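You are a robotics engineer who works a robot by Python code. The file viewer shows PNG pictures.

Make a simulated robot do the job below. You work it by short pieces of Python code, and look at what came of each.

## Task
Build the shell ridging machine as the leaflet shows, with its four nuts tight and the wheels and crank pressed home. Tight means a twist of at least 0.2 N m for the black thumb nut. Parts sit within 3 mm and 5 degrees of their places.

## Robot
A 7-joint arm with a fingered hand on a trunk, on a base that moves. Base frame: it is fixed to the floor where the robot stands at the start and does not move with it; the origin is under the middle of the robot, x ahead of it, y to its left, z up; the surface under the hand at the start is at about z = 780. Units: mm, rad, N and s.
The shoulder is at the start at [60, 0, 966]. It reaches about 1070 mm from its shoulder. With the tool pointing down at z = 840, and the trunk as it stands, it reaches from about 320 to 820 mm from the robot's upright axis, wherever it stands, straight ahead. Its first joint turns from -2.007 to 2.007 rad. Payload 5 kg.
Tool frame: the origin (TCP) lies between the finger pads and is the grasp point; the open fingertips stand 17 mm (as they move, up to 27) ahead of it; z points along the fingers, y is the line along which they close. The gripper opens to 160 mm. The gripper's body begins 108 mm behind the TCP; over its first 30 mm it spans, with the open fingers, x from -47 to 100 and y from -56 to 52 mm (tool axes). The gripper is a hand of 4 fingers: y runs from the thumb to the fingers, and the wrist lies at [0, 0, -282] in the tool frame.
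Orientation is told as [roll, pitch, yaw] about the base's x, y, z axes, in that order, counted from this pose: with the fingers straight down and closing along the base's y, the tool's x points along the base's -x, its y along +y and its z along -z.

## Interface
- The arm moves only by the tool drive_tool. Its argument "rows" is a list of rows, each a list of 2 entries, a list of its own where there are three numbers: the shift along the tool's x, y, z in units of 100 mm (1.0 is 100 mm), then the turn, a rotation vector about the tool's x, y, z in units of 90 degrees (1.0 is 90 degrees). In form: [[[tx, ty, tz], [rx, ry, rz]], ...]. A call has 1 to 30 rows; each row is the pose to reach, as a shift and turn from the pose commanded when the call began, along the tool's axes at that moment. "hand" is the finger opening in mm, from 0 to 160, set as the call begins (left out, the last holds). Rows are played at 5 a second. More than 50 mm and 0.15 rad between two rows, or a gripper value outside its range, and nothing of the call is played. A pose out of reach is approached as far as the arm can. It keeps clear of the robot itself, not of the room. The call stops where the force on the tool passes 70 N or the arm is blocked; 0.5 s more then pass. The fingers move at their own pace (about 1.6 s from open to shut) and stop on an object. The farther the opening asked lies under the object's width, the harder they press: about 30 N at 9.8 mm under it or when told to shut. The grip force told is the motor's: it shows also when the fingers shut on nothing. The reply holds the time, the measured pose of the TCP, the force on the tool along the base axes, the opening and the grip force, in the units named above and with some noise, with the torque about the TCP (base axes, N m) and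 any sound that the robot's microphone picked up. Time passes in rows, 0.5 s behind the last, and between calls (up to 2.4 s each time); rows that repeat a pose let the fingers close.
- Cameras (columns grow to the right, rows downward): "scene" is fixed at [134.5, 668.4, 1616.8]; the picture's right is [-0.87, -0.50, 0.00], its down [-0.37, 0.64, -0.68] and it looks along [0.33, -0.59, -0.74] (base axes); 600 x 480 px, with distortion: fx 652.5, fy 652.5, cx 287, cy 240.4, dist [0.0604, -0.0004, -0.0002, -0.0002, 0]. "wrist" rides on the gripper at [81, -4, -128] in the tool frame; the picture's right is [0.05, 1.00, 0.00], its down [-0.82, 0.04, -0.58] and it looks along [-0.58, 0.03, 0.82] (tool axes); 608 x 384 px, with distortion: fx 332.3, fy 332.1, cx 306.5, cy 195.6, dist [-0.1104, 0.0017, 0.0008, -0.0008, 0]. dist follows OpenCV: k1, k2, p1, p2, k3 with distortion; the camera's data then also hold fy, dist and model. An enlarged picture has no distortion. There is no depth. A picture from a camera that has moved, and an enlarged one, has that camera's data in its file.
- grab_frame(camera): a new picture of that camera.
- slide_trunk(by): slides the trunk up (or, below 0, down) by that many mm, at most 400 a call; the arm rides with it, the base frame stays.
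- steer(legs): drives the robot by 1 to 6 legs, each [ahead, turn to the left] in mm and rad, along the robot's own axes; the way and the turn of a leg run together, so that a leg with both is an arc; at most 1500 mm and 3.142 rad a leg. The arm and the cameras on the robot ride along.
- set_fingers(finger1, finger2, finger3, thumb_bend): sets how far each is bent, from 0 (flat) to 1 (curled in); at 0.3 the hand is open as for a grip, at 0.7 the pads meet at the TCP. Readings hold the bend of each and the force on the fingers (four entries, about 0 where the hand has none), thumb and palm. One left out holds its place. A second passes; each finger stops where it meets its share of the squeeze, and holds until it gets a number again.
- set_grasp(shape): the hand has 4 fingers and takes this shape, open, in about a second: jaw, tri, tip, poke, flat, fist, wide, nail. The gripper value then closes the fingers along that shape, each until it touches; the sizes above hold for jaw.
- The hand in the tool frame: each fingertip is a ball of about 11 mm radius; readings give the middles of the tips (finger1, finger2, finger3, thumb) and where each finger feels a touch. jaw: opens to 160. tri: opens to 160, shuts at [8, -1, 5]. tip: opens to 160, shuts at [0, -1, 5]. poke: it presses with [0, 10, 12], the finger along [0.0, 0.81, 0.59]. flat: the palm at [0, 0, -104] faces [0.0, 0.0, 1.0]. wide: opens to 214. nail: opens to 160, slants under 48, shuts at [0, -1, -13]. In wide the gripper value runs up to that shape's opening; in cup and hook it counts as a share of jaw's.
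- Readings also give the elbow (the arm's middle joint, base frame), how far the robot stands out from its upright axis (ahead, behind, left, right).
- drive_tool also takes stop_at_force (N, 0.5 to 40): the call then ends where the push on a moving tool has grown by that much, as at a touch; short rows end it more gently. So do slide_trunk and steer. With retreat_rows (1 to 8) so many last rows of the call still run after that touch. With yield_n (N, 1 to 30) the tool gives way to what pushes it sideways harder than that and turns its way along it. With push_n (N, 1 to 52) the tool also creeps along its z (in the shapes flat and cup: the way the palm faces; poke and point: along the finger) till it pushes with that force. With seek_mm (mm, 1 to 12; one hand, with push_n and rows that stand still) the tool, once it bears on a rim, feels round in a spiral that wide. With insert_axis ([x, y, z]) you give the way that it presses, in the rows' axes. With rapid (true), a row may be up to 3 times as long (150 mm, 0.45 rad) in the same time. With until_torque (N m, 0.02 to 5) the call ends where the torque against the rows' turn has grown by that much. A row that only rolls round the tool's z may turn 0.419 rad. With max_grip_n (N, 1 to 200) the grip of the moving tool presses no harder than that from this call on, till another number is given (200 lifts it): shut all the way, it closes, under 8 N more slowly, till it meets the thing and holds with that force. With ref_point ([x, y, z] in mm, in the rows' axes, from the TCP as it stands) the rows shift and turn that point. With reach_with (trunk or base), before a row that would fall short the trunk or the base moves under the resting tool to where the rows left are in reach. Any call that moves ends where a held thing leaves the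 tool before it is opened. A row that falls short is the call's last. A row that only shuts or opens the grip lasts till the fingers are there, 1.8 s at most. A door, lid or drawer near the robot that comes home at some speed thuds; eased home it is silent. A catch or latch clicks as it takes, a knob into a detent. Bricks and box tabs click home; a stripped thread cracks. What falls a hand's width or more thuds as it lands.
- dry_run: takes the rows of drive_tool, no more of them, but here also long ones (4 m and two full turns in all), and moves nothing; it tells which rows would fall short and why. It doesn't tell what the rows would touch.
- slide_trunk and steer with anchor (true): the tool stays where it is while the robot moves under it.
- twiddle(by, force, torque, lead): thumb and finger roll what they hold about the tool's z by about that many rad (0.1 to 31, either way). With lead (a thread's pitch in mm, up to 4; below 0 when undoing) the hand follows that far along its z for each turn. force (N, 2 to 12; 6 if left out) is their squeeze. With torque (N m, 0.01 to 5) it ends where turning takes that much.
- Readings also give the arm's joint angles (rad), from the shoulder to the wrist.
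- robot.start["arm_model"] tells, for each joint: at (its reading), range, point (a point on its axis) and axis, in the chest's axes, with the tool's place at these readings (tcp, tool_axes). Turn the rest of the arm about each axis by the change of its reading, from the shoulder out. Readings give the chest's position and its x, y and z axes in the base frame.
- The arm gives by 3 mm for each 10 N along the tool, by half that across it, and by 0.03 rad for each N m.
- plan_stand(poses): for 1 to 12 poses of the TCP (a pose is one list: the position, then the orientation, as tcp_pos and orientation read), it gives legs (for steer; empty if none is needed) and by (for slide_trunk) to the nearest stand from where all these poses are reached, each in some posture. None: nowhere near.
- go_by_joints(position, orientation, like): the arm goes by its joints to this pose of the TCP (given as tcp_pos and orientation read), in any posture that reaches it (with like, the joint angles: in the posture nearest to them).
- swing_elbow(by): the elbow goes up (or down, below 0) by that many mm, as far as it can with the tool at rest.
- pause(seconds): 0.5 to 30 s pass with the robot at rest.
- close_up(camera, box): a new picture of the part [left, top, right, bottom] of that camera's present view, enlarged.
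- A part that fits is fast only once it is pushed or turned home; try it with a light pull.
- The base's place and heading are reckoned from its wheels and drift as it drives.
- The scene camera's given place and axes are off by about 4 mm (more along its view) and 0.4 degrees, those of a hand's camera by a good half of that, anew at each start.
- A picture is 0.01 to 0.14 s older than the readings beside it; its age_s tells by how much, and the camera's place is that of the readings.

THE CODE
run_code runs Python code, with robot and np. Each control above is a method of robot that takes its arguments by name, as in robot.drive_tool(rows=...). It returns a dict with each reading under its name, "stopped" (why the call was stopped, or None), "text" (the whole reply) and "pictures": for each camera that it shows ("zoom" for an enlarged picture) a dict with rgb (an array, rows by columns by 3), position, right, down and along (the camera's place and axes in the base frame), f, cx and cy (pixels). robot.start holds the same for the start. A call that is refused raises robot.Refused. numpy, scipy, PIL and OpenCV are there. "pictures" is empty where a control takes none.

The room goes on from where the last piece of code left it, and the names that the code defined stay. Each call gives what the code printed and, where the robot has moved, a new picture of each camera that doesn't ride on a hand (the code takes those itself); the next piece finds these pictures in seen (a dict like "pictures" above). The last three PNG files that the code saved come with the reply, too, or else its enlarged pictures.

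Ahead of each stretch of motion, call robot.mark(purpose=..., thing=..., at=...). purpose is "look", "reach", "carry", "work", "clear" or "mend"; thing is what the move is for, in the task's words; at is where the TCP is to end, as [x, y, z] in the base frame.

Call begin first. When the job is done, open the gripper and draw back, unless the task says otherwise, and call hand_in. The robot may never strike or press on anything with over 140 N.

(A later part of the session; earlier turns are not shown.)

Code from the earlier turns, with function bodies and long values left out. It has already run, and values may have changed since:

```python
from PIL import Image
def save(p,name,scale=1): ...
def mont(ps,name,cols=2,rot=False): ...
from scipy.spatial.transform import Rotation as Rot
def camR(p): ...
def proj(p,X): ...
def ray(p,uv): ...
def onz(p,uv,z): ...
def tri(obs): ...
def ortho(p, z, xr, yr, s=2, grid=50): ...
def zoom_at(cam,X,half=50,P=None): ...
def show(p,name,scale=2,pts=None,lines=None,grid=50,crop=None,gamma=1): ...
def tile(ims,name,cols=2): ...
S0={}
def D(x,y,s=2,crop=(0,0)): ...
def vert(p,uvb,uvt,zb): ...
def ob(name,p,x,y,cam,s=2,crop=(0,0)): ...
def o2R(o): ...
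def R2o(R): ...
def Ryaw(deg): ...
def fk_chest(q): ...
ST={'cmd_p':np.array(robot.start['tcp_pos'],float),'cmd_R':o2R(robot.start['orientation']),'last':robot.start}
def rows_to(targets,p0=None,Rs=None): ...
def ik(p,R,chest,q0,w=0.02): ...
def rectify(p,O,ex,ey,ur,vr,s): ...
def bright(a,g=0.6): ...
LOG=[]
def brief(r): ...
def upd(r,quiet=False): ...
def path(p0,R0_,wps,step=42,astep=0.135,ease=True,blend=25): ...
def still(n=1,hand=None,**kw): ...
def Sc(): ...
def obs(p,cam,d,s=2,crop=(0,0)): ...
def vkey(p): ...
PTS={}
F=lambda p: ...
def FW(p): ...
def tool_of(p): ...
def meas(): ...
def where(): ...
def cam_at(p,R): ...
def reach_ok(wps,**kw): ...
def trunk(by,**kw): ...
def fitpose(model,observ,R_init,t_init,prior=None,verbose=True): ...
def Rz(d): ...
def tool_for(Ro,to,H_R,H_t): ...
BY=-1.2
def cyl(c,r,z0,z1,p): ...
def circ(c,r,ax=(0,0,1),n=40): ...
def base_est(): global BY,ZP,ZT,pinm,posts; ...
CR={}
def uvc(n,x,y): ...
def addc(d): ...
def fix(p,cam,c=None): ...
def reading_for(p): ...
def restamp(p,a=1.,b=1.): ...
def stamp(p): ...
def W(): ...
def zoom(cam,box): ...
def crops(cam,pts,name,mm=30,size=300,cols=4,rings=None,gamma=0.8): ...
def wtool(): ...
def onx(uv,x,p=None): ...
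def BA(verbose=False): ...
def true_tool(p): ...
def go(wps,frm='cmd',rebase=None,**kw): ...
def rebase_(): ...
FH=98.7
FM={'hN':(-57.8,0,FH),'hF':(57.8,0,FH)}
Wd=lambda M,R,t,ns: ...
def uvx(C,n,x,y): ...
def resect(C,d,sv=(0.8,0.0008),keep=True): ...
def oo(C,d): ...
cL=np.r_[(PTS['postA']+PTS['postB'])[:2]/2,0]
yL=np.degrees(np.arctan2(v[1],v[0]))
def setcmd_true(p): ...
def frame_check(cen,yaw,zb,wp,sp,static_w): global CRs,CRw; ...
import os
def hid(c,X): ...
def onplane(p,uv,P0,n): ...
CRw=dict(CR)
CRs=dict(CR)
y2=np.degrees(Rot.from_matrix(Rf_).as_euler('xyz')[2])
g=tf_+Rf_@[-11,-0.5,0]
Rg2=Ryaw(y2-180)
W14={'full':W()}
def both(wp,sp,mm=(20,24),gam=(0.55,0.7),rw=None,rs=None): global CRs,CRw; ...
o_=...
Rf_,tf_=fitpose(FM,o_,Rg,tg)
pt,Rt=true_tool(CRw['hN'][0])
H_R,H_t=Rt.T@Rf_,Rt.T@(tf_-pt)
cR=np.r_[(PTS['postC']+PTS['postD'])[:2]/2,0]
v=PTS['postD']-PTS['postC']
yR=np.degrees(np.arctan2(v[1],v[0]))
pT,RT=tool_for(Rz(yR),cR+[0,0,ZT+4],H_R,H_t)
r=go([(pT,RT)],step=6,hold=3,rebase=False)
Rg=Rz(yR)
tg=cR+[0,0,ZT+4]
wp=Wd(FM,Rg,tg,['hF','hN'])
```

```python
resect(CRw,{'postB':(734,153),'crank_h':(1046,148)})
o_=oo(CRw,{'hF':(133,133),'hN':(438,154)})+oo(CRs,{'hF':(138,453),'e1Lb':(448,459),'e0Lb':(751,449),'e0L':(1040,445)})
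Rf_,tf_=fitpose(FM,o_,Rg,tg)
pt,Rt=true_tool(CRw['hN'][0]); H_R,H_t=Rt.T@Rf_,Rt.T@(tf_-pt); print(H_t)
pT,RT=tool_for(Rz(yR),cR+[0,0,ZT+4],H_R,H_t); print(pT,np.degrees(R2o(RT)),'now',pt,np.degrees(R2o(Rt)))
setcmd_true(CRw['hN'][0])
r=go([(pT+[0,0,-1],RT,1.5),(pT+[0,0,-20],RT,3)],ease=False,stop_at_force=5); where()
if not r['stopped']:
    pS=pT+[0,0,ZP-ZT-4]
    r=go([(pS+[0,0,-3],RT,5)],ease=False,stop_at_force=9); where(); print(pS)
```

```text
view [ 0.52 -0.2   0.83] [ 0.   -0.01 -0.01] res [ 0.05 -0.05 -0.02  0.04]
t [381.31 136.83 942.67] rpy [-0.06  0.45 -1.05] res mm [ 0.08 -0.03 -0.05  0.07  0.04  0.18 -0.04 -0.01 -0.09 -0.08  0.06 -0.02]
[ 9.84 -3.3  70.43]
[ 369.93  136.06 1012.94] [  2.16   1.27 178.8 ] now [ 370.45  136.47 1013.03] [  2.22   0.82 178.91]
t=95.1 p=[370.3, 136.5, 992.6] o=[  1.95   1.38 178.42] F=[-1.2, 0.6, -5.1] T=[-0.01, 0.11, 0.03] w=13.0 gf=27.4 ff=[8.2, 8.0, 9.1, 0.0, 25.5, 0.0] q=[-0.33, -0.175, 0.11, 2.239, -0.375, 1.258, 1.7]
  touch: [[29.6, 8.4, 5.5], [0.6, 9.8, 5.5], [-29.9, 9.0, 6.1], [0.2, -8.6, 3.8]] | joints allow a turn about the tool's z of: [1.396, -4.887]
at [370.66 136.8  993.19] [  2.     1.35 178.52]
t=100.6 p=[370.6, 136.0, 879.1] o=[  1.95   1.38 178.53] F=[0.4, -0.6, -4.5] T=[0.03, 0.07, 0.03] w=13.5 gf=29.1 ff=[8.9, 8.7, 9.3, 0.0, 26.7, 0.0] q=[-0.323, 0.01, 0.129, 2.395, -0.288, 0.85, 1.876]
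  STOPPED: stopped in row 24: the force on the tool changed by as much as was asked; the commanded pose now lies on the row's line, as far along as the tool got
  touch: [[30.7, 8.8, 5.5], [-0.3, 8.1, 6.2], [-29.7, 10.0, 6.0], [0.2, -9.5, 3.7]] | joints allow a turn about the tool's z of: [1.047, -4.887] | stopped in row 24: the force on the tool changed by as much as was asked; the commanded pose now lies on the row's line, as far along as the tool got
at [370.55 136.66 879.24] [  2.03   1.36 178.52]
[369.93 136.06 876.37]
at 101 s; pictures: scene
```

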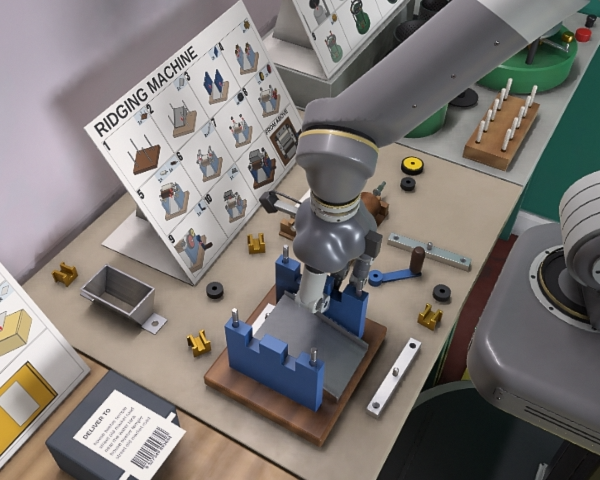

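```python
ZTAB=np.mean([PTS[n][2] for n in ['f1_bot','f2_b1','ch_fLb']]); print('table',ZTAB)
def Db(k,x,y):
    i=['b1','b2','b3','b4'].index(k); return np.array(D(x-600*(i%2),y-600*(i//2),4,(225,165)))
p=F(S0['b2'])
B,T=vert(p,Db('b2',734,565),Db('b2',720,345),ZTAB); B2,T2=vert(p,Db('b2',1121,523),Db('b2',1111,305),ZTAB); print(T[2]-ZTAB,T2[2]-ZTAB)
h=(T[2]+T2[2])/2
P={n:onz(p,Db('b2',*xy),h) for n,xy in {'fl':(685,94),'fr':(1073,56),'nl':(720,345),'nr':(1111,305),'sfl':(800,82),'sfr':(958,67),'snl':(834,335),'snr':(997,318),'nli':(716,320),'nlw':(777,314),'nrw':(1050,286),'nri':(1106,282),'fli':(692,119),'flw':(749,111),'frw':(1020,86),'fri':(1076,81)}.items()}
c=np.mean([P[k] for k in ['fl','fr','nl','nr']],0); a=P['fr']+P['nr']-P['fl']-P['nl']; a/=np.linalg.norm(a); Rb=np.array([a,np.cross([0,0,1],a),[0,0,1]])
for n in P: print(n,Rb@(P[n]-c),end='; ')
print('slot bottom',onplane(p,Db('b2',847,449),P['nl'],Rb[1])-[0,0,ZTAB])
```

```text
table 781.0795208971955
23.17407197176624 22.965515325463343
fl [-13.9   12.18  -0.  ]; fr [13.79 12.13  0.  ]; nl [-13.7  -12.18   0.  ]; nr [ 13.81 -12.13   0.  ]; sfl [-5.7  12.24  0.  ]; sfr [ 5.57 12.17  0.  ]; snl [ -5.7  -12.32   0.  ]; snr [  5.77 -12.27   0.  ]; nli [-13.75  -9.78  -0.  ]; nlw [-9.47 -9.8   0.  ]; nrw [ 9.77 -9.75  0.  ]; nri [13.71 -9.9   0.  ]; fli [-13.63   9.69  -0.  ]; flw [-9.56  9.91  0.  ]; frw [9.74 9.72 0.  ]; fri [13.73  9.67  0.  ]; slot bottom [548.86  52.22  10.93]
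at 101 s; pictures: none, as the robot has not moved
```

```python
BH=23.05
BM={}
for e,b_ in [('n',-12.2),('f',12.2)]:
    for s_,k in [('l',-1),('r',1)]:
        BM[e+s_]=(13.75*k,b_,BH); BM['s'+e+s_]=(5.7*k,b_,BH); BM[e+s_+'b']=(13.75*k,b_,0); BM['s'+e+s_+'b']=(5.7*k,b_,10.9)
        BM[e+s_+'i']=(13.75*k,np.sign(b_)*9.8,BH); BM[e+s_+'w']=(9.65*k,np.sign(b_)*9.8,BH)
pk={'b1':{'nl':(50,232),'nr':(434,448),'snl':(161,297),'snr':(322,381),'sfl':(345,48),'sfr':(502,133)},
'b2':{'fl':(685,94),'fr':(1073,56),'nl':(720,345),'nr':(1111,305),'sfl':(800,82),'sfr':(958,67),'snl':(834,335),'snr':(997,318)},
'b3':{'nl':(122,1040),'nr':(534,868),'snl':(238,990),'snr':(418,917),'sfl':(94,690),'sfr':(264,622)},
'b4':{'nl':(862,1022),'nr':(1124,740),'snl':(935,935),'snr':(1047,818),'sfl':(651,812),'sfr':(762,697)}}
def fit2d(M,P):
    A=np.array([M[n][:2] for n in P]);B=np.array([P[n][:2] for n in P]);a=A-A.mean(0);b=B-B.mean(0)
    th=np.arctan2((a[:,0]*b[:,1]-a[:,1]*b[:,0]).sum(),(a*b).sum());R=Rz(np.degrees(th))[:2,:2];t=B.mean(0)-R@A.mean(0)
    return t,np.degrees(th),np.abs(A@R.T+t-B).max()
BP={}
for k,d in pk.items():
    t,th,e=fit2d(BM,{n:onz(F(S0[k]),Db(k,*xy),ZTAB+BH) for n,xy in d.items()}); BP[k]=(np.r_[t,ZTAB],th); print(k,t,round(th,1),round(e,2))
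for n in ['nutA','nutB','nutC','bar1_h1','bar2_h1','crank_h','hop_h1','hop_t1','hop_t2']: print(n,PTS[n])
print([ (l['shape'],l['gripper_width'],l['bend']) for l in LOG if l['shape']=='tip'][:4])
print(ST['last']['chest position'])
```

```text
b1 [239.42  39.39] 172.6 0.21
b2 [552.02  39.34] -142.7 0.11
b3 [521.39 253.54] -123.4 0.24
b4 [787.12 248.93] -87.1 0.31
nutA [558.39 156.55 795.42]
nutB [ 385.42 -228.46  795.45]
nutC [240.66 -15.54 795.43]
bar1_h1 [242.7  102.22 794.47]
bar2_h1 [349.37 -87.51 794.61]
crank_h [345.47   6.29 794.44]
hop_h1 [605.7  251.59 783.29]
hop_t1 [620.96 221.48 827.79]
hop_t2 [622.53 280.95 827.54]
[('tip', 159.9, [0.05, 0.3, 0.04, 0.3]), ('tip', 160.0, [0.01, 0.3, 0.02, 0.29]), ('tip', 160.0, [0.01, 0.3, 0.02, 0.29]), ('tip', 155.5, [0.04, 0.35, 0.06, 0.31])]
[1.2, -0.9, 1040.0]
at 101 s; pictures: none, as the robot has not moved
```

```python
robot.mark(purpose='clear',thing='second side frame',at=[372,137,968])
still(3,hand=34); rebase_(); p,R=meas()
go([(p+[0,0,12],R,12),([372,137,968],Ryaw(-181))],quiet=True)
upd(robot.set_grasp(shape='tip'),True)
b,th=BP['b3']
robot.mark(purpose='reach',thing='brass bearing',at=[b[0],b[1],ZTAB+21])
wps=[([470,215,968],Ryaw(-145)),([b[0]+2,b[1],935],Ryaw(th))]
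if reach_ok(wps): r=go(wps,hand=36,hold=2); where(); print(r['fingertips'],r['bend'])
W15={'full':W()}; show(W15['full'],'a.png',grid=0)
S0['p15']=zoom('scene',[110,130,330,306]); show(S0['p15'],'b.png')
```

```text
t=102.2 p=[369.9, 134.5, 878.8] o=[  2.01   1.6  178.42] F=[0.4, -0.3, -0.1] T=[-0.01, -0.01, 0.0] w=32.9 gf=0.2 ff=[0.0, 0.0, 0.0, 0.1, 0.1, 0.0] q=[-0.323, 0.009, 0.129, 2.4, -0.288, 0.845, 1.88]
  mean force: [-0.11, 0.15, -0.92] | joints allow a turn about the tool's z of: [1.047, -4.887]
t=106.9 p=[523.2, 253.5, 935.4] o=[   0.06   -0.4  -123.53] F=[1.1, -0.3, 0.1] T=[0.03, 0.02, 0.03] w=31.6 gf=0.1 ff=[0.0, 0.0, 0.1, 0.0, 0.0, 0.1] q=[-0.342, 0.365, 0.201, 1.758, -0.422, 1.215, 0.826]
  mean force: [0.1, 0.08, -0.18] | joints allow a turn about the tool's z of: [4.014, -4.189]
at [523.03 254.08 935.34] [   0.07   -0.38 -123.5 ]
[[29.4, 122.5, -13.1], [-0.1, 20.7, 4.9], [-29.7, 120.9, -11.2], [-0.8, -29.3, 2.2]] [0.04, 0.66, 0.04, 0.61]
at 107 s; pictures: scene, a.png, b.png
```

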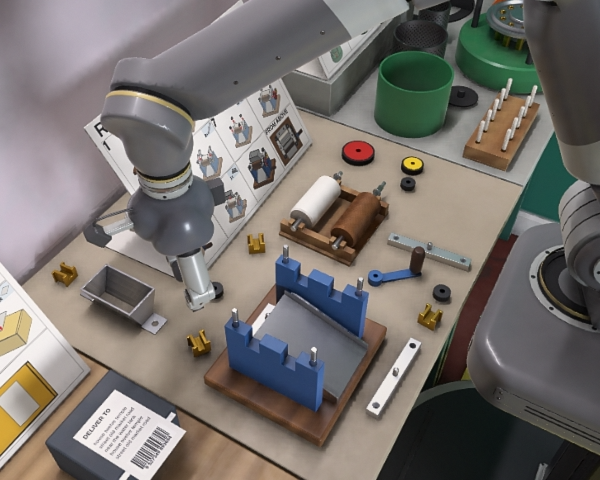

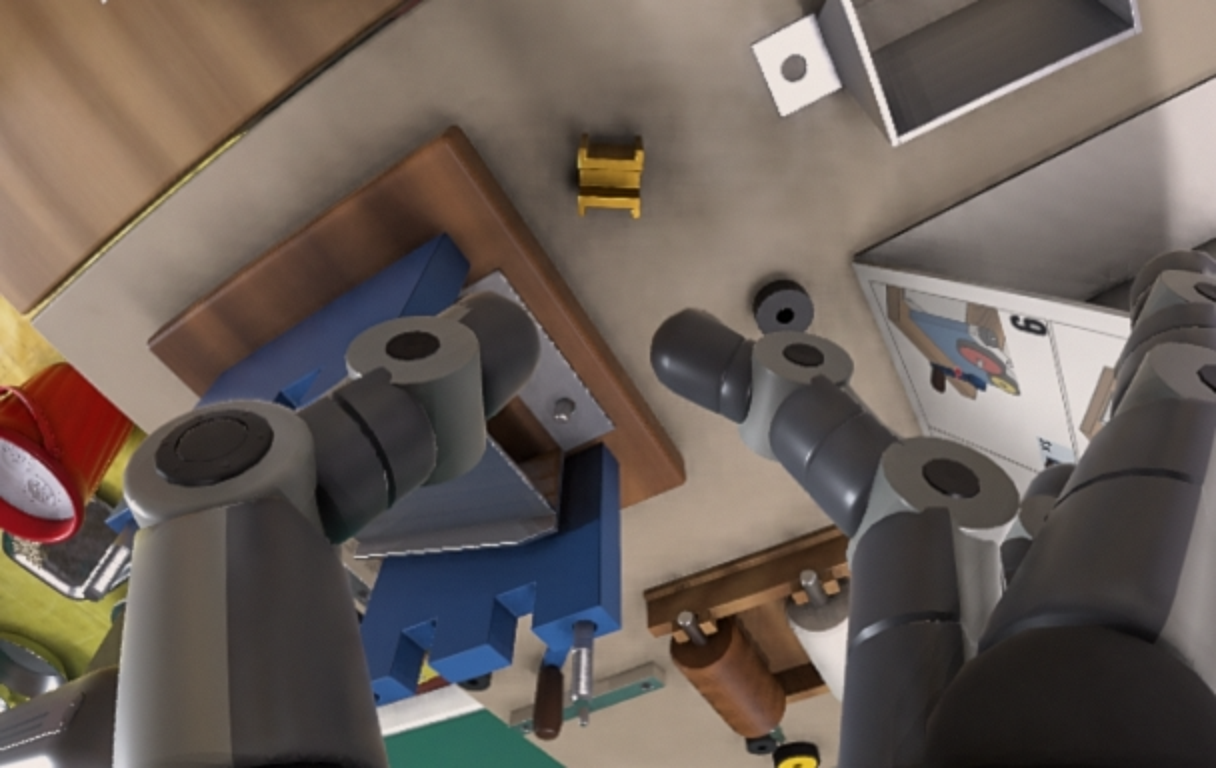

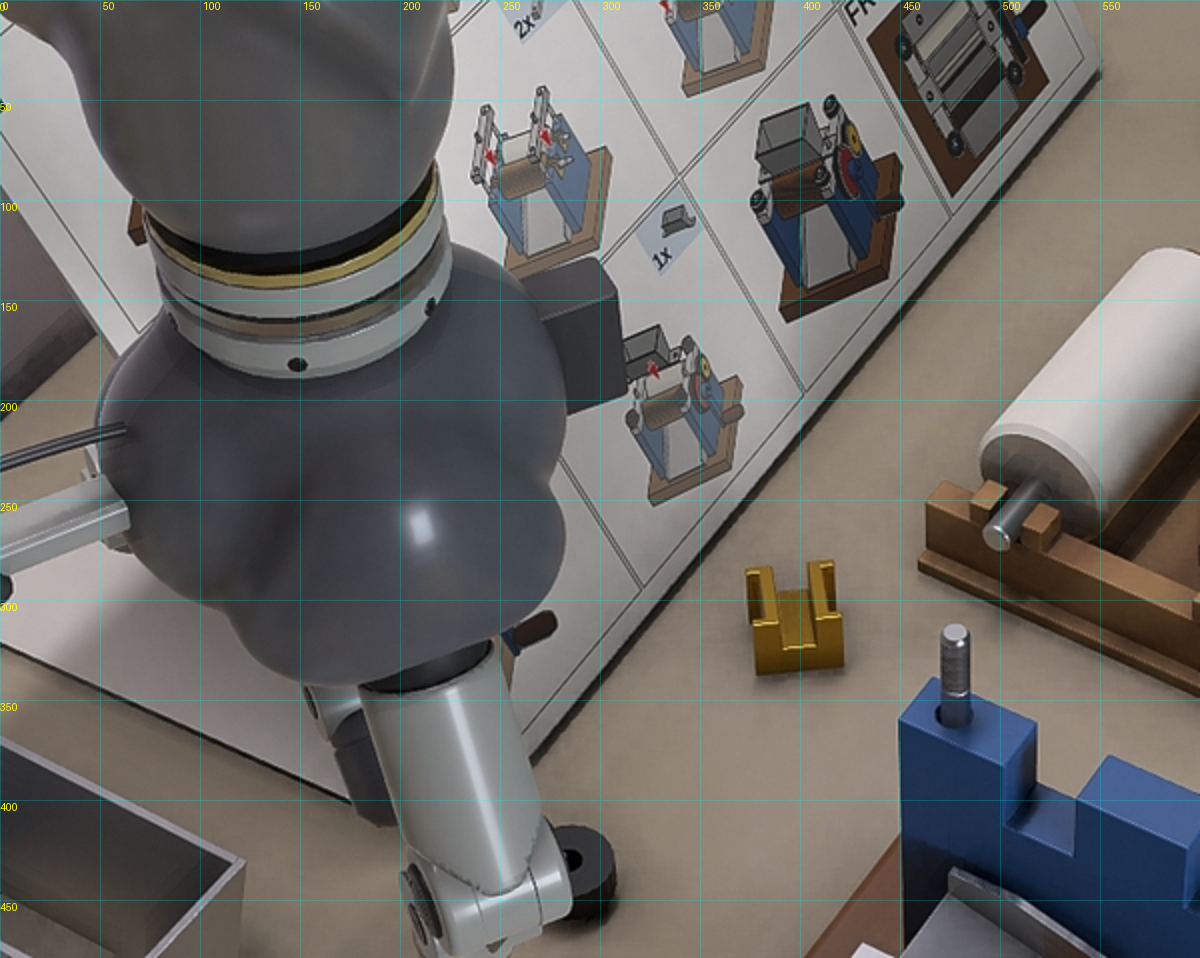

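```python
print(sorted({(l['bend'][1],l['fingertips'][1][1],l['bend'][3],l['fingertips'][3][1]) for l in LOG if l['shape']=='jaw' and l['gripper_force']<1})[::3])
r=upd(robot.set_fingers(finger1=0.5,finger2=0.62,finger3=0.5,thumb_bend=0.62)); print(r['fingertips'],r['bend'],r['shape']); where()
b,th=BP['b3']
wp=Wd(BM,Rz(th),b,['nl','nr','fl','fr']); wp.update({n:PTS[n] for n in ['hop_h1','nutA','postD','bar2_h1']})
crops('wrist',wp,'a.png',mm=16,gamma=0.7); CRw=dict(CR)
```

```text
[(0.3, 89.3, 0.25, -93.1), (0.42, 66.7, 0.42, -68.4), (0.62, 26.3, 0.62, -29.3), (0.63, 25.5, 0.63, -28.4)]
t=108.2 p=[523.1, 253.4, 935.4] o=[   0.06   -0.4  -123.53] F=[0.5, 0.7, 0.2] T=[-0.01, 0.0, -0.04] w=96.1 gf=0.0 ff=[0.1, 0.1, 0.0, 0.0, 0.0, 0.0] q=[-0.342, 0.365, 0.201, 1.758, -0.422, 1.215, 0.826]
  mean force: [-0.17, 0.02, 0.0]
[[29.5, 77.7, 10.0], [0.2, 25.4, 5.9], [-29.7, 99.2, 4.0], [-0.2, -29.6, 3.6]] [0.36, 0.62, 0.22, 0.62] fingers
at [522.95 253.99 935.37] [   0.07   -0.38 -123.51]
at 108 s; pictures: scene, a.png
```

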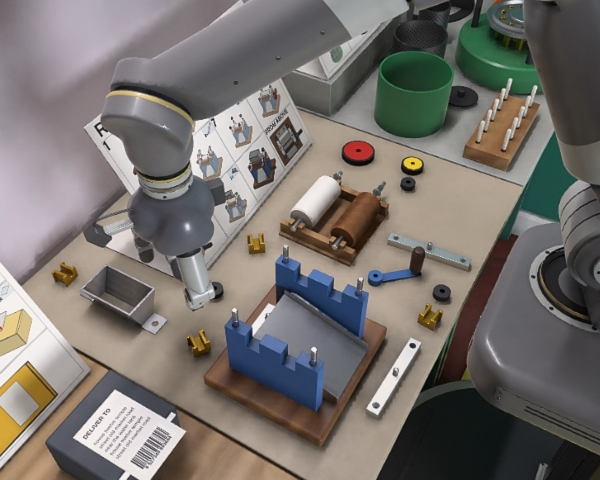

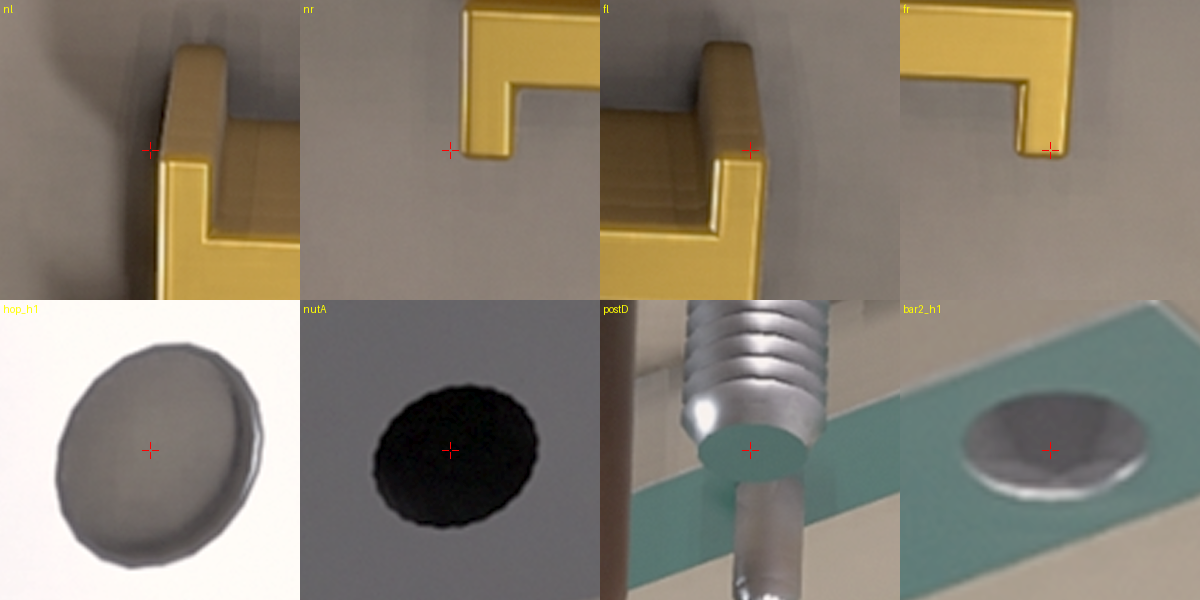

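```python
resect(CRw,{'hop_h1':(160,456),'nutA':(456,456),'postD':(753,452),'bar2_h1':(1055,445)})
t,th,e=fit2d(BM,{n:onz(FW(CRw[n][0]),uvx(CRw,n,*xy),ZTAB+BH) for n,xy in {'nl':(159,158),'nr':(461,158),'fl':(767,157),'fr':(1068,158)}.items()}); print(t,th,e,BP['b3'])
BP['b3']=(np.r_[t,ZTAB],th); b=BP['b3'][0]
setcmd_true(CRw['nl'][0])
g=b+[0,0,22]+Rz(th)@[0,1.6,0]
r=go([(g+[0,0,45],Ryaw(th))],step=25,hold=2); where(); print(r['fingertips'],r['bend'],r['shape'])
```

```text
view [-0.3  -0.38 -0.23] [0.04 0.01 0.04] res [-0.15 -0.02  0.02 -0.09  0.15 -0.06 -0.03  0.15]
[521.58 253.23] -123.264215614039 0.20084682990363945 (array([521.39, 253.54, 781.08]), np.float64(-123.43059060022459))
t=110.0 p=[523.8, 252.8, 846.6] o=[  -0.29    0.34 -123.01] F=[0.0, 0.7, 0.3] T=[0.01, 0.02, -0.06] w=70.1 gf=0.0 ff=[0.1, 0.0, 0.0, 0.0, 0.1, 0.1] q=[-0.342, 0.478, 0.19, 1.841, -0.365, 0.965, 0.904]
  mean force: [0.27, -0.12, -0.06] | joints allow a turn about the tool's z of: [4.014, -4.363]
at [523.82 252.78 847.03] [  -0.25    0.33 -122.94]
[[29.6, 50.0, 5.6], [0.2, 25.4, 5.9], [-29.7, 99.2, 4.0], [-0.2, -29.6, 3.6]] [0.5, 0.62, 0.22, 0.62] fingers
at 110 s; pictures: scene
```

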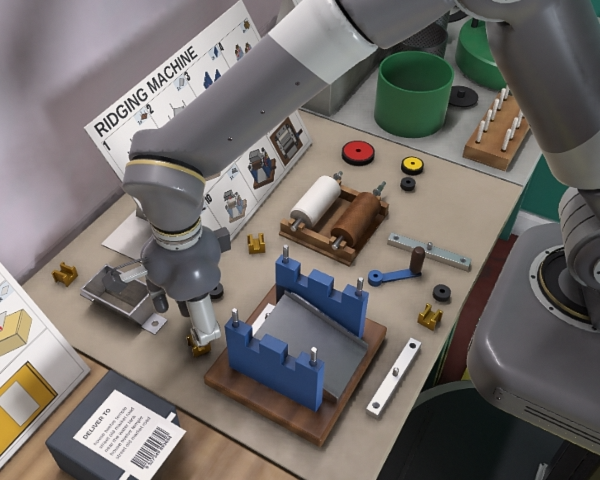

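```python
r=upd(robot.set_fingers(finger3=0.5)); print(r['fingertips'],r['bend'],r['shape']); where()
W16={'full':W()}; show(W16['full'],'a.png',grid=0)
```

```text
t=111.2 p=[523.8, 252.8, 846.8] o=[  -0.23    0.34 -123.01] F=[0.2, 0.1, -0.7] T=[0.03, 0.03, 0.02] w=70.1 gf=0.0 ff=[0.0, 0.1, 0.1, 0.0, 0.0, 0.0] q=[-0.342, 0.478, 0.19, 1.841, -0.365, 0.965, 0.904]
  mean force: [-0.04, 0.25, 0.18]
[[29.6, 50.0, 5.6], [0.2, 25.4, 5.9], [-30.4, 92.0, 7.2], [-0.2, -29.6, 3.6]] [0.5, 0.62, 0.28, 0.62] fingers
at [523.79 252.76 847.25] [  -0.22    0.34 -122.95]
at 111 s; pictures: scene, a.png
```

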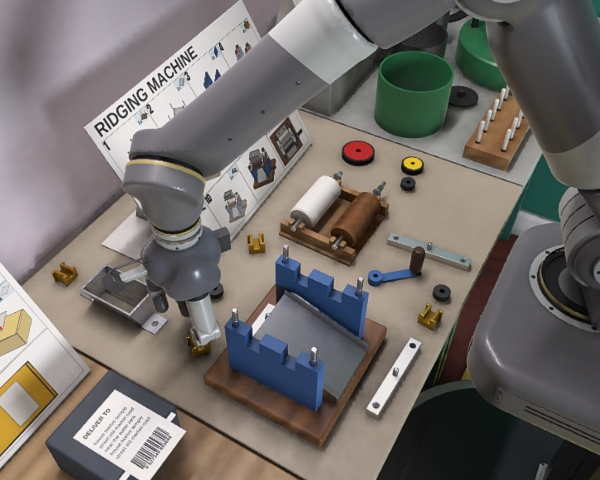

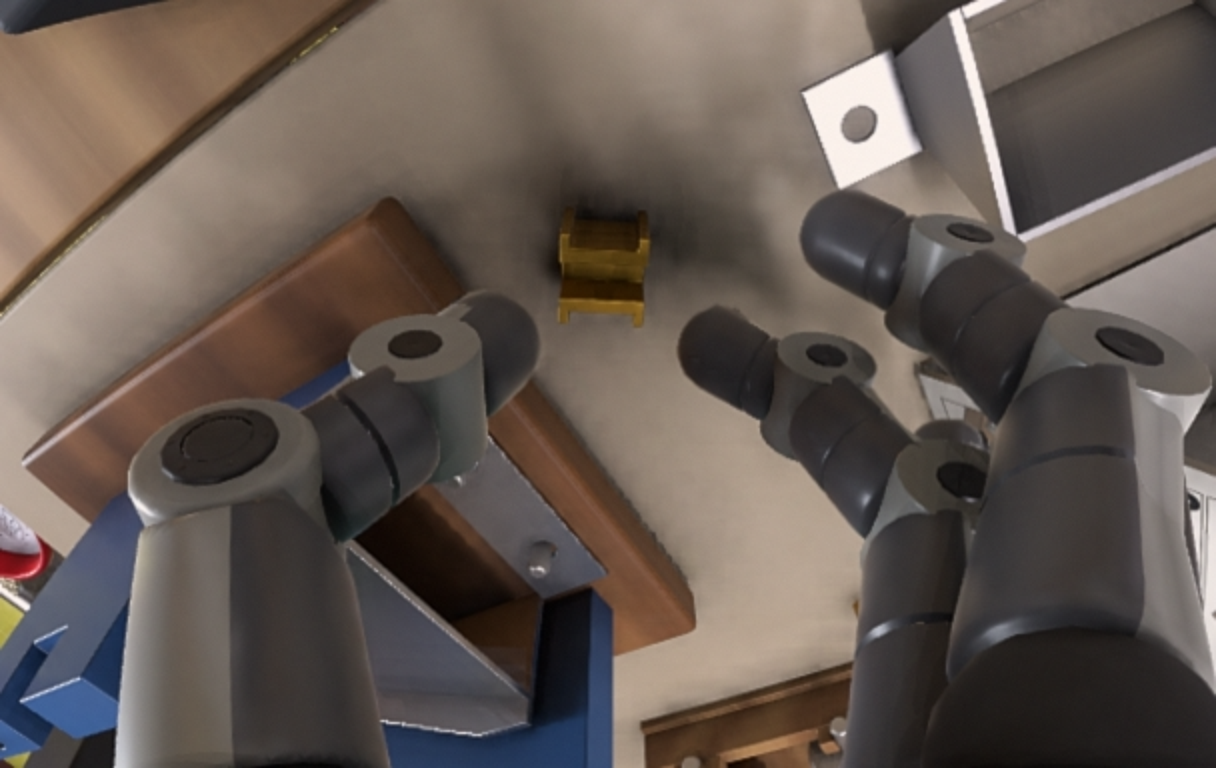

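```python
rebase_()
r=go([(g,Ryaw(th),5)],ease=False,stop_at_force=4,hold=1); where(); print(g,r['fingertips'],r['bend'])
if not r['stopped']:
    r=upd(robot.set_fingers(finger2=0.8,thumb_bend=0.8)); print(r['fingertips'],r['bend'],r['shape']); where()
W16={'full':W()}; show(W16['full'],'a.png',grid=0)
```

```text
t=113.6 p=[524.3, 253.3, 803.7] o=[  -0.11    0.29 -123.3 ] F=[0.7, -0.2, -0.2] T=[0.01, 0.02, 0.06] w=70.1 gf=0.1 ff=[0.1, 0.0, 0.1, 0.0, 0.0, 0.0] q=[-0.36, 0.55, 0.173, 1.861, -0.356, 0.86, 0.96]
  joints allow a turn about the tool's z of: [3.665, -4.363]
at [524.14 253.66 803.61] [  -0.08    0.21 -123.25]
[522.92 252.35 803.08] [[29.6, 50.0, 5.6], [0.2, 25.4, 5.9], [-30.3, 50.8, 6.1], [-0.2, -29.6, 3.6]] [0.5, 0.62, 0.5, 0.62]
t=114.7 p=[524.1, 253.4, 803.6] o=[  -0.11    0.29 -123.3 ] F=[-0.6, 0.8, 1.9] T=[0.01, 0.0, 0.03] w=47.6 gf=22.6 ff=[0.1, 24.2, 0.1, 0.0, 20.6, 0.1] q=[-0.36, 0.55, 0.173, 1.861, -0.356, 0.86, 0.96]
  mean force: [-0.39, 0.46, 0.79] | touch: [-, [-0.4, 28.8, 5.5], -, [-0.6, 3.3, 1.5]]
[[29.6, 50.0, 5.6], [0.4, 34.0, 8.0], [-30.1, 51.4, 6.6], [0.8, -3.1, -5.8]] [0.5, 0.58, 0.5, 0.7] fingers
at [523.9  253.25 803.65] [  -0.07    0.26 -123.2 ]
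at 115 s; pictures: scene, a.png
```

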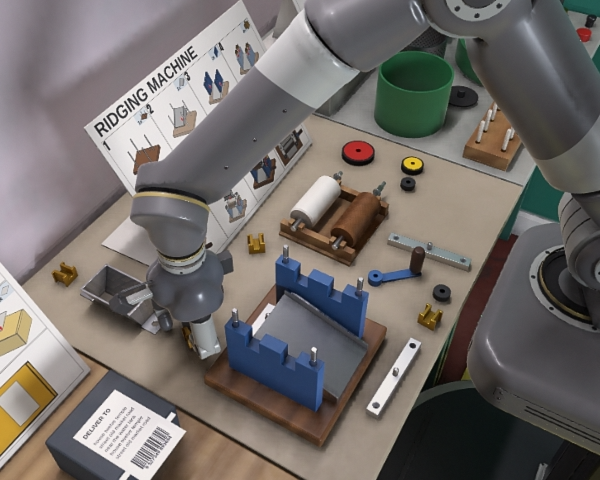

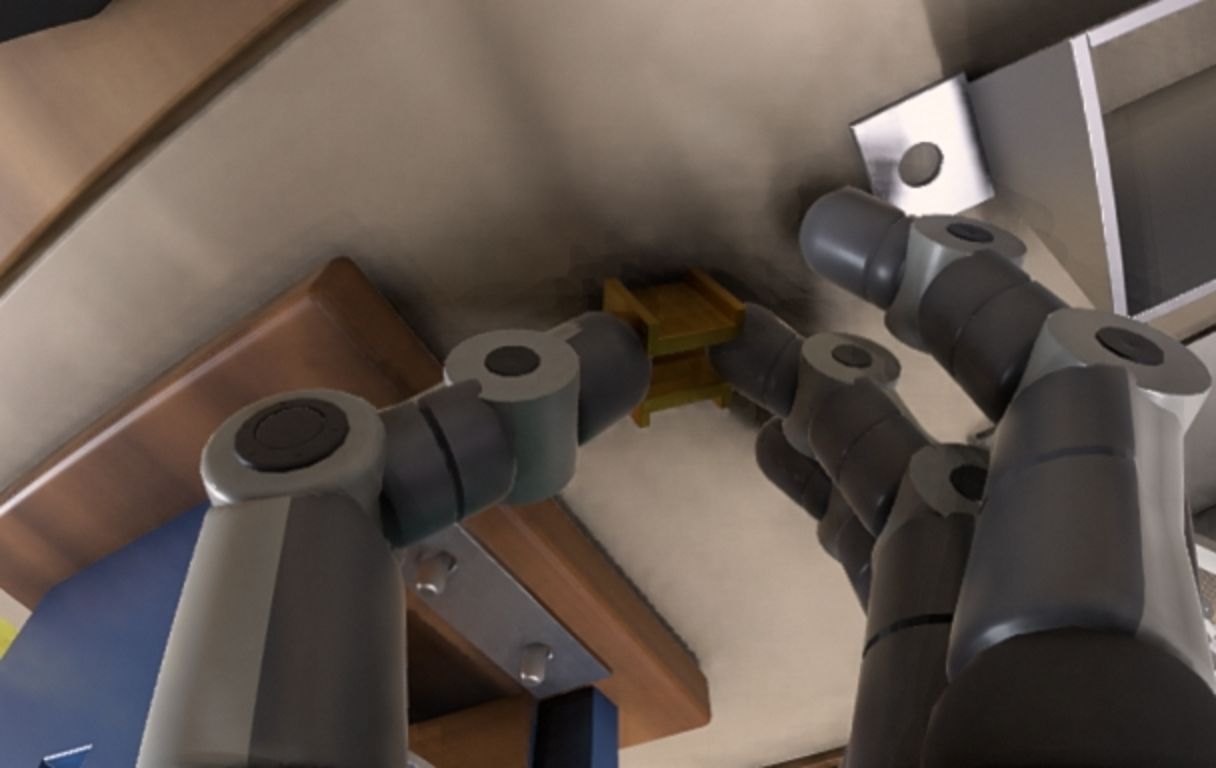

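```python
robot.mark(purpose='mend',thing='brass bearing',at=list(map(float,g)))
r=upd(robot.set_fingers(thumb_bend=0.655)); print(r['fingertips'],r['bend'],r['shape']); where()
W16={'full':W()}; show(W16['full'],'a.png',grid=0)
Zb=zoom('wrist',[250,110,410,211]); show(Zb,'b.png',gamma=0.6)
```

```text
t=116.0 p=[522.5, 252.9, 803.4] o=[  -0.11    0.29 -123.3 ] F=[-0.2, 0.1, 0.2] T=[0.0, 0.02, -0.01] w=62.8 gf=0.0 ff=[0.0, 0.1, 0.0, 0.0, 0.0, 0.0] q=[-0.36, 0.548, 0.173, 1.864, -0.356, 0.859, 0.96]
  mean force: [0.0, 0.27, 0.52]
[[29.6, 50.0, 5.6], [0.4, 33.0, 9.0], [-30.1, 51.4, 6.6], [-1.1, -22.2, 2.7]] [0.5, 0.58, 0.5, 0.65] fingers
at [522.58 253.13 803.29] [  -0.12    0.2  -123.26]
at 116 s; pictures: scene, a.png, b.png
```

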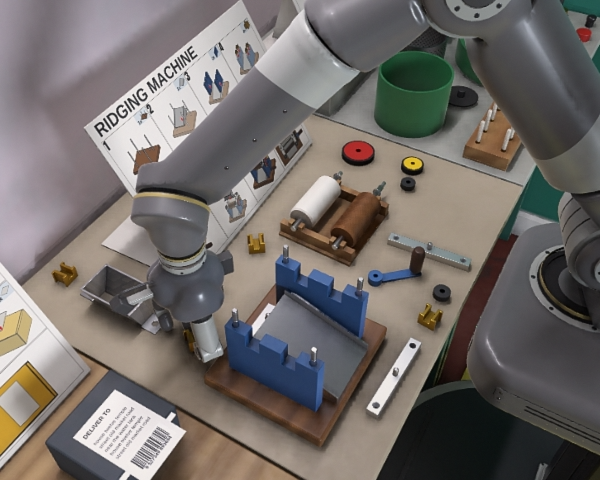

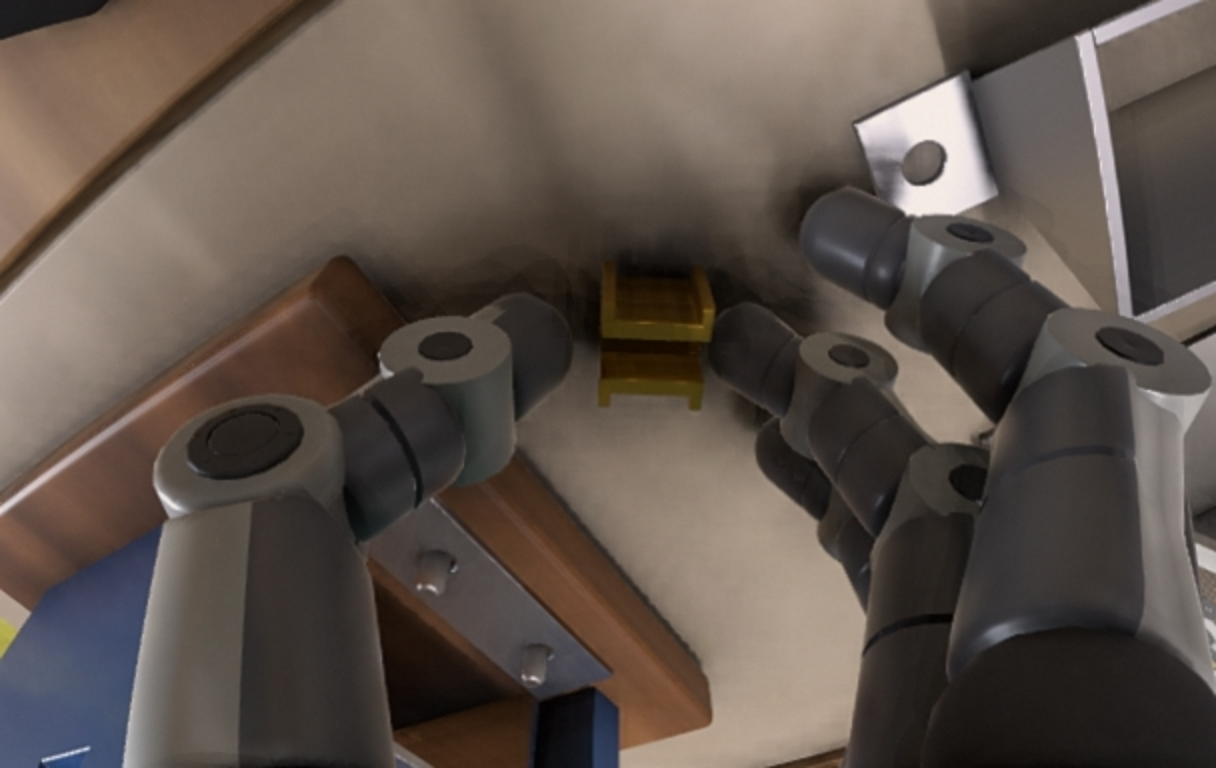

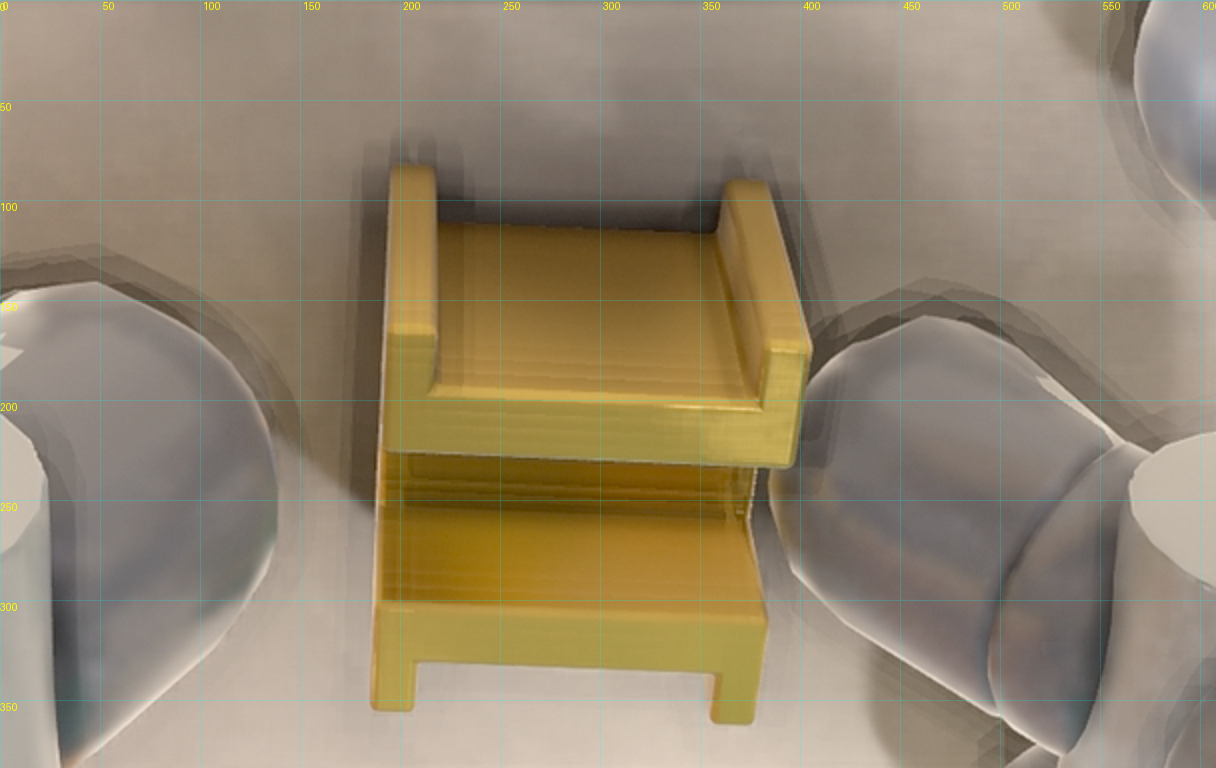

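```python
rebase_(); pz=FW(Zb)
t,th,e=fit2d(BM,{n:onz(pz,D(*xy),ZTAB+BH) for n,xy in {'nl':(386,333),'nr':(369,711),'fl':(813,349),'fr':(754,725)}.items()}); pt,Rt=meas(); print(t,th,e,Rt.T@(np.r_[t,ZTAB]-pt))
g=np.r_[t,ZTAB+21.5]+Rz(th)@[0,0.5,0]
r=go([(g,Ryaw(th),5)],ease=False,hold=1,max_grip_n=12); where()
r=upd(robot.set_fingers(finger2=0.67,thumb_bend=0.665)); print(r['fingertips'],r['bend'],r['shape']); where()
Zb=zoom('wrist',[230,110,390,211]); show(Zb,'b.png',gamma=0.6)
```

```text
[530.9 248. ] -123.25906266058352 0.2857187475584624 [ 0.19  9.82 22.19]
t=117.0 p=[531.4, 249.2, 802.9] o=[   0.29    0.06 -123.3 ] F=[-0.8, 0.8, -0.1] T=[0.01, 0.02, -0.01] w=64.0 gf=0.0 ff=[0.0, 0.0, 0.0, 0.0, 0.2, 0.0] q=[-0.356, 0.559, 0.166, 1.847, -0.365, 0.866, 0.951]
  joints allow a turn about the tool's z of: [3.665, -4.363]
at [531.09 248.94 802.51] [   0.33    0.04 -123.29]
t=118.3 p=[531.7, 249.1, 803.3] o=[   0.46    0.   -123.3 ] F=[-0.2, -0.1, 1.7] T=[0.0, 0.0, 0.03] w=63.4 gf=2.2 ff=[0.0, 2.6, 0.0, 0.1, 2.0, 0.1] q=[-0.356, 0.559, 0.164, 1.847, -0.365, 0.866, 0.951]
  mean force: [0.04, -0.2, -0.1] | touch: [-, [-0.7, 13.9, 11.0], -, [-0.1, -11.2, 4.4]]
[[29.6, 50.0, 5.6], [0.6, 22.4, 6.6], [-30.1, 51.4, 6.6], [0.2, -21.8, 4.2]] [0.5, 0.64, 0.5, 0.66] fingers
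at [531.43 248.83 802.93] [   0.44    0.02 -123.29]
at 118 s; pictures: scene, b.png
```

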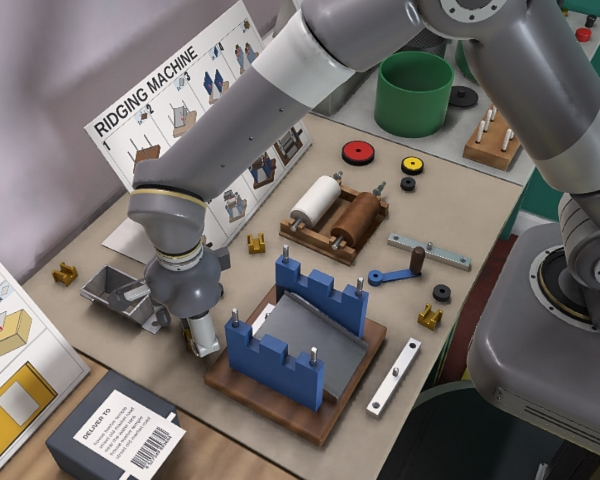

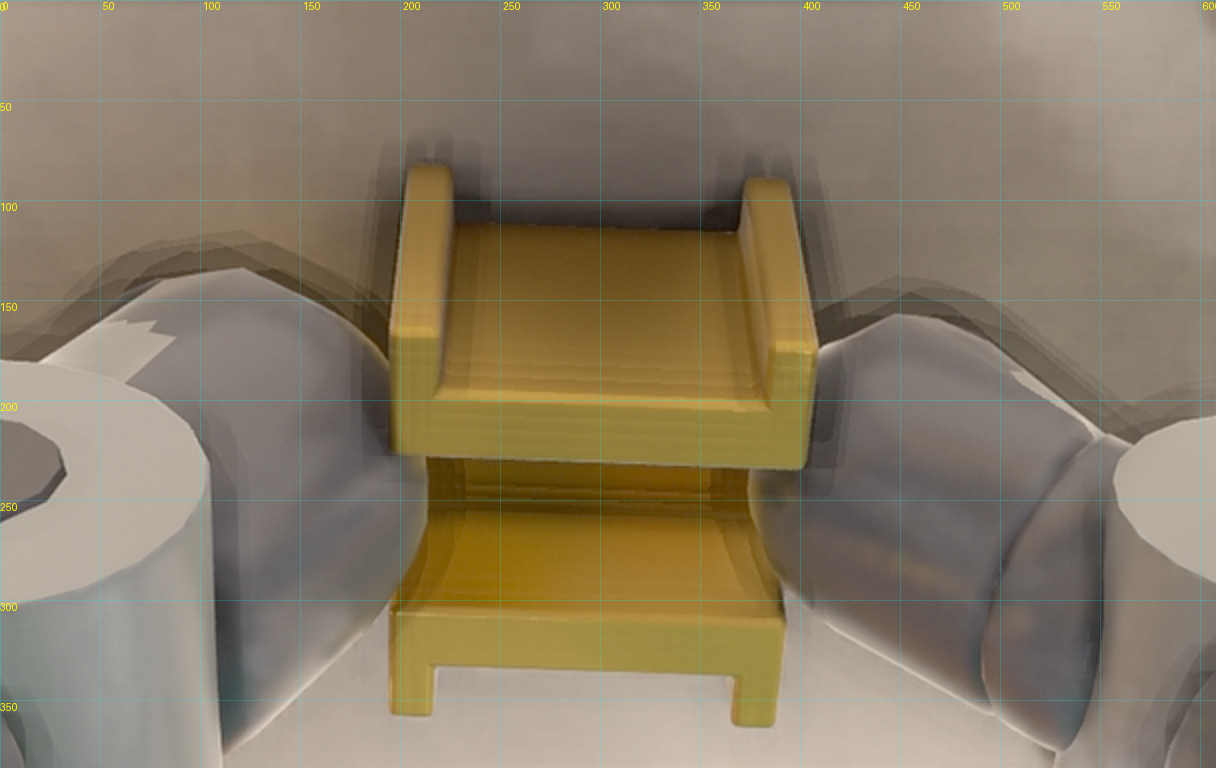

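```python
FT=ZP+FH
def slot(side,k):
    c,y=(cR,yR) if side=='R' else (cL,yL)
    return np.r_[c[:2],FT-24.05]+Rz(y)@[27*k,0,0],y
sl,sy=slot('R',1); print(sl)
robot.mark(purpose='carry',thing='brass bearing',at=list(map(float,sl+[0,0,22])))
rebase_(); p,R=meas()
r=go([(p+[0,0,24],R)],step=10,max_grip_n=20)
if min(r['finger forces'][1],r['finger forces'][4])>1.2:
    wps=[(p+[-5,-5,120],Ryaw(-135)),([490,200,968],Ryaw(-160)),(np.r_[sl[:2]+[8,5],968],Ryaw(sy-180)),(sl+[0,0,22+24+8],Ryaw(sy-180),15)]
    if reach_ok(wps): r=go(wps,hold=3); where(); print(r['fingertips'])
W17={'full':W()}; show(W17['full'],'a.png',grid=0)
Zb=zoom('wrist',[230,110,390,211]); show(Zb,'b.png',gamma=0.7)
```

```text
[408.34 135.92 880.75]
t=119.4 p=[532.4, 248.2, 826.1] o=[   0.06   -0.34 -123.3 ] F=[0.5, 0.2, -1.2] T=[0.0, 0.03, 0.0] w=62.8 gf=6.4 ff=[0.0, 7.1, 0.0, 0.0, 6.4, 0.0] q=[-0.353, 0.524, 0.168, 1.831, -0.372, 0.934, 0.92]
  touch: [-, [0.2, 13.1, 6.7], -, [-0.3, -12.3, 5.2]] | joints allow a turn about the tool's z of: [3.84, -4.363]
t=122.4 p=[409.1, 136.8, 936.1] o=[  0.11  -0.52 178.76] F=[0.4, 0.5, -1.8] T=[0.02, 0.03, -0.02] w=62.5 gf=6.9 ff=[0.0, 7.3, 0.0, 0.0, 6.4, 0.0] q=[-0.361, 0.005, 0.009, 2.224, -0.29, 1.08, 1.674]
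  mean force: [-0.16, 0.3, -0.74] | touch: [-, [0.3, 13.6, 7.7], -, [-0.8, -11.4, 4.6]] | joints allow a turn about the tool's z of: [1.222, -4.538]
at [409.03 136.77 935.88] [  0.11  -0.52 178.81]
[[29.6, 50.0, 5.6], [0.6, 20.0, 6.8], [-30.1, 51.4, 6.6], [0.4, -21.2, 3.4]]
at 122 s; pictures: scene, a.png, b.png
```

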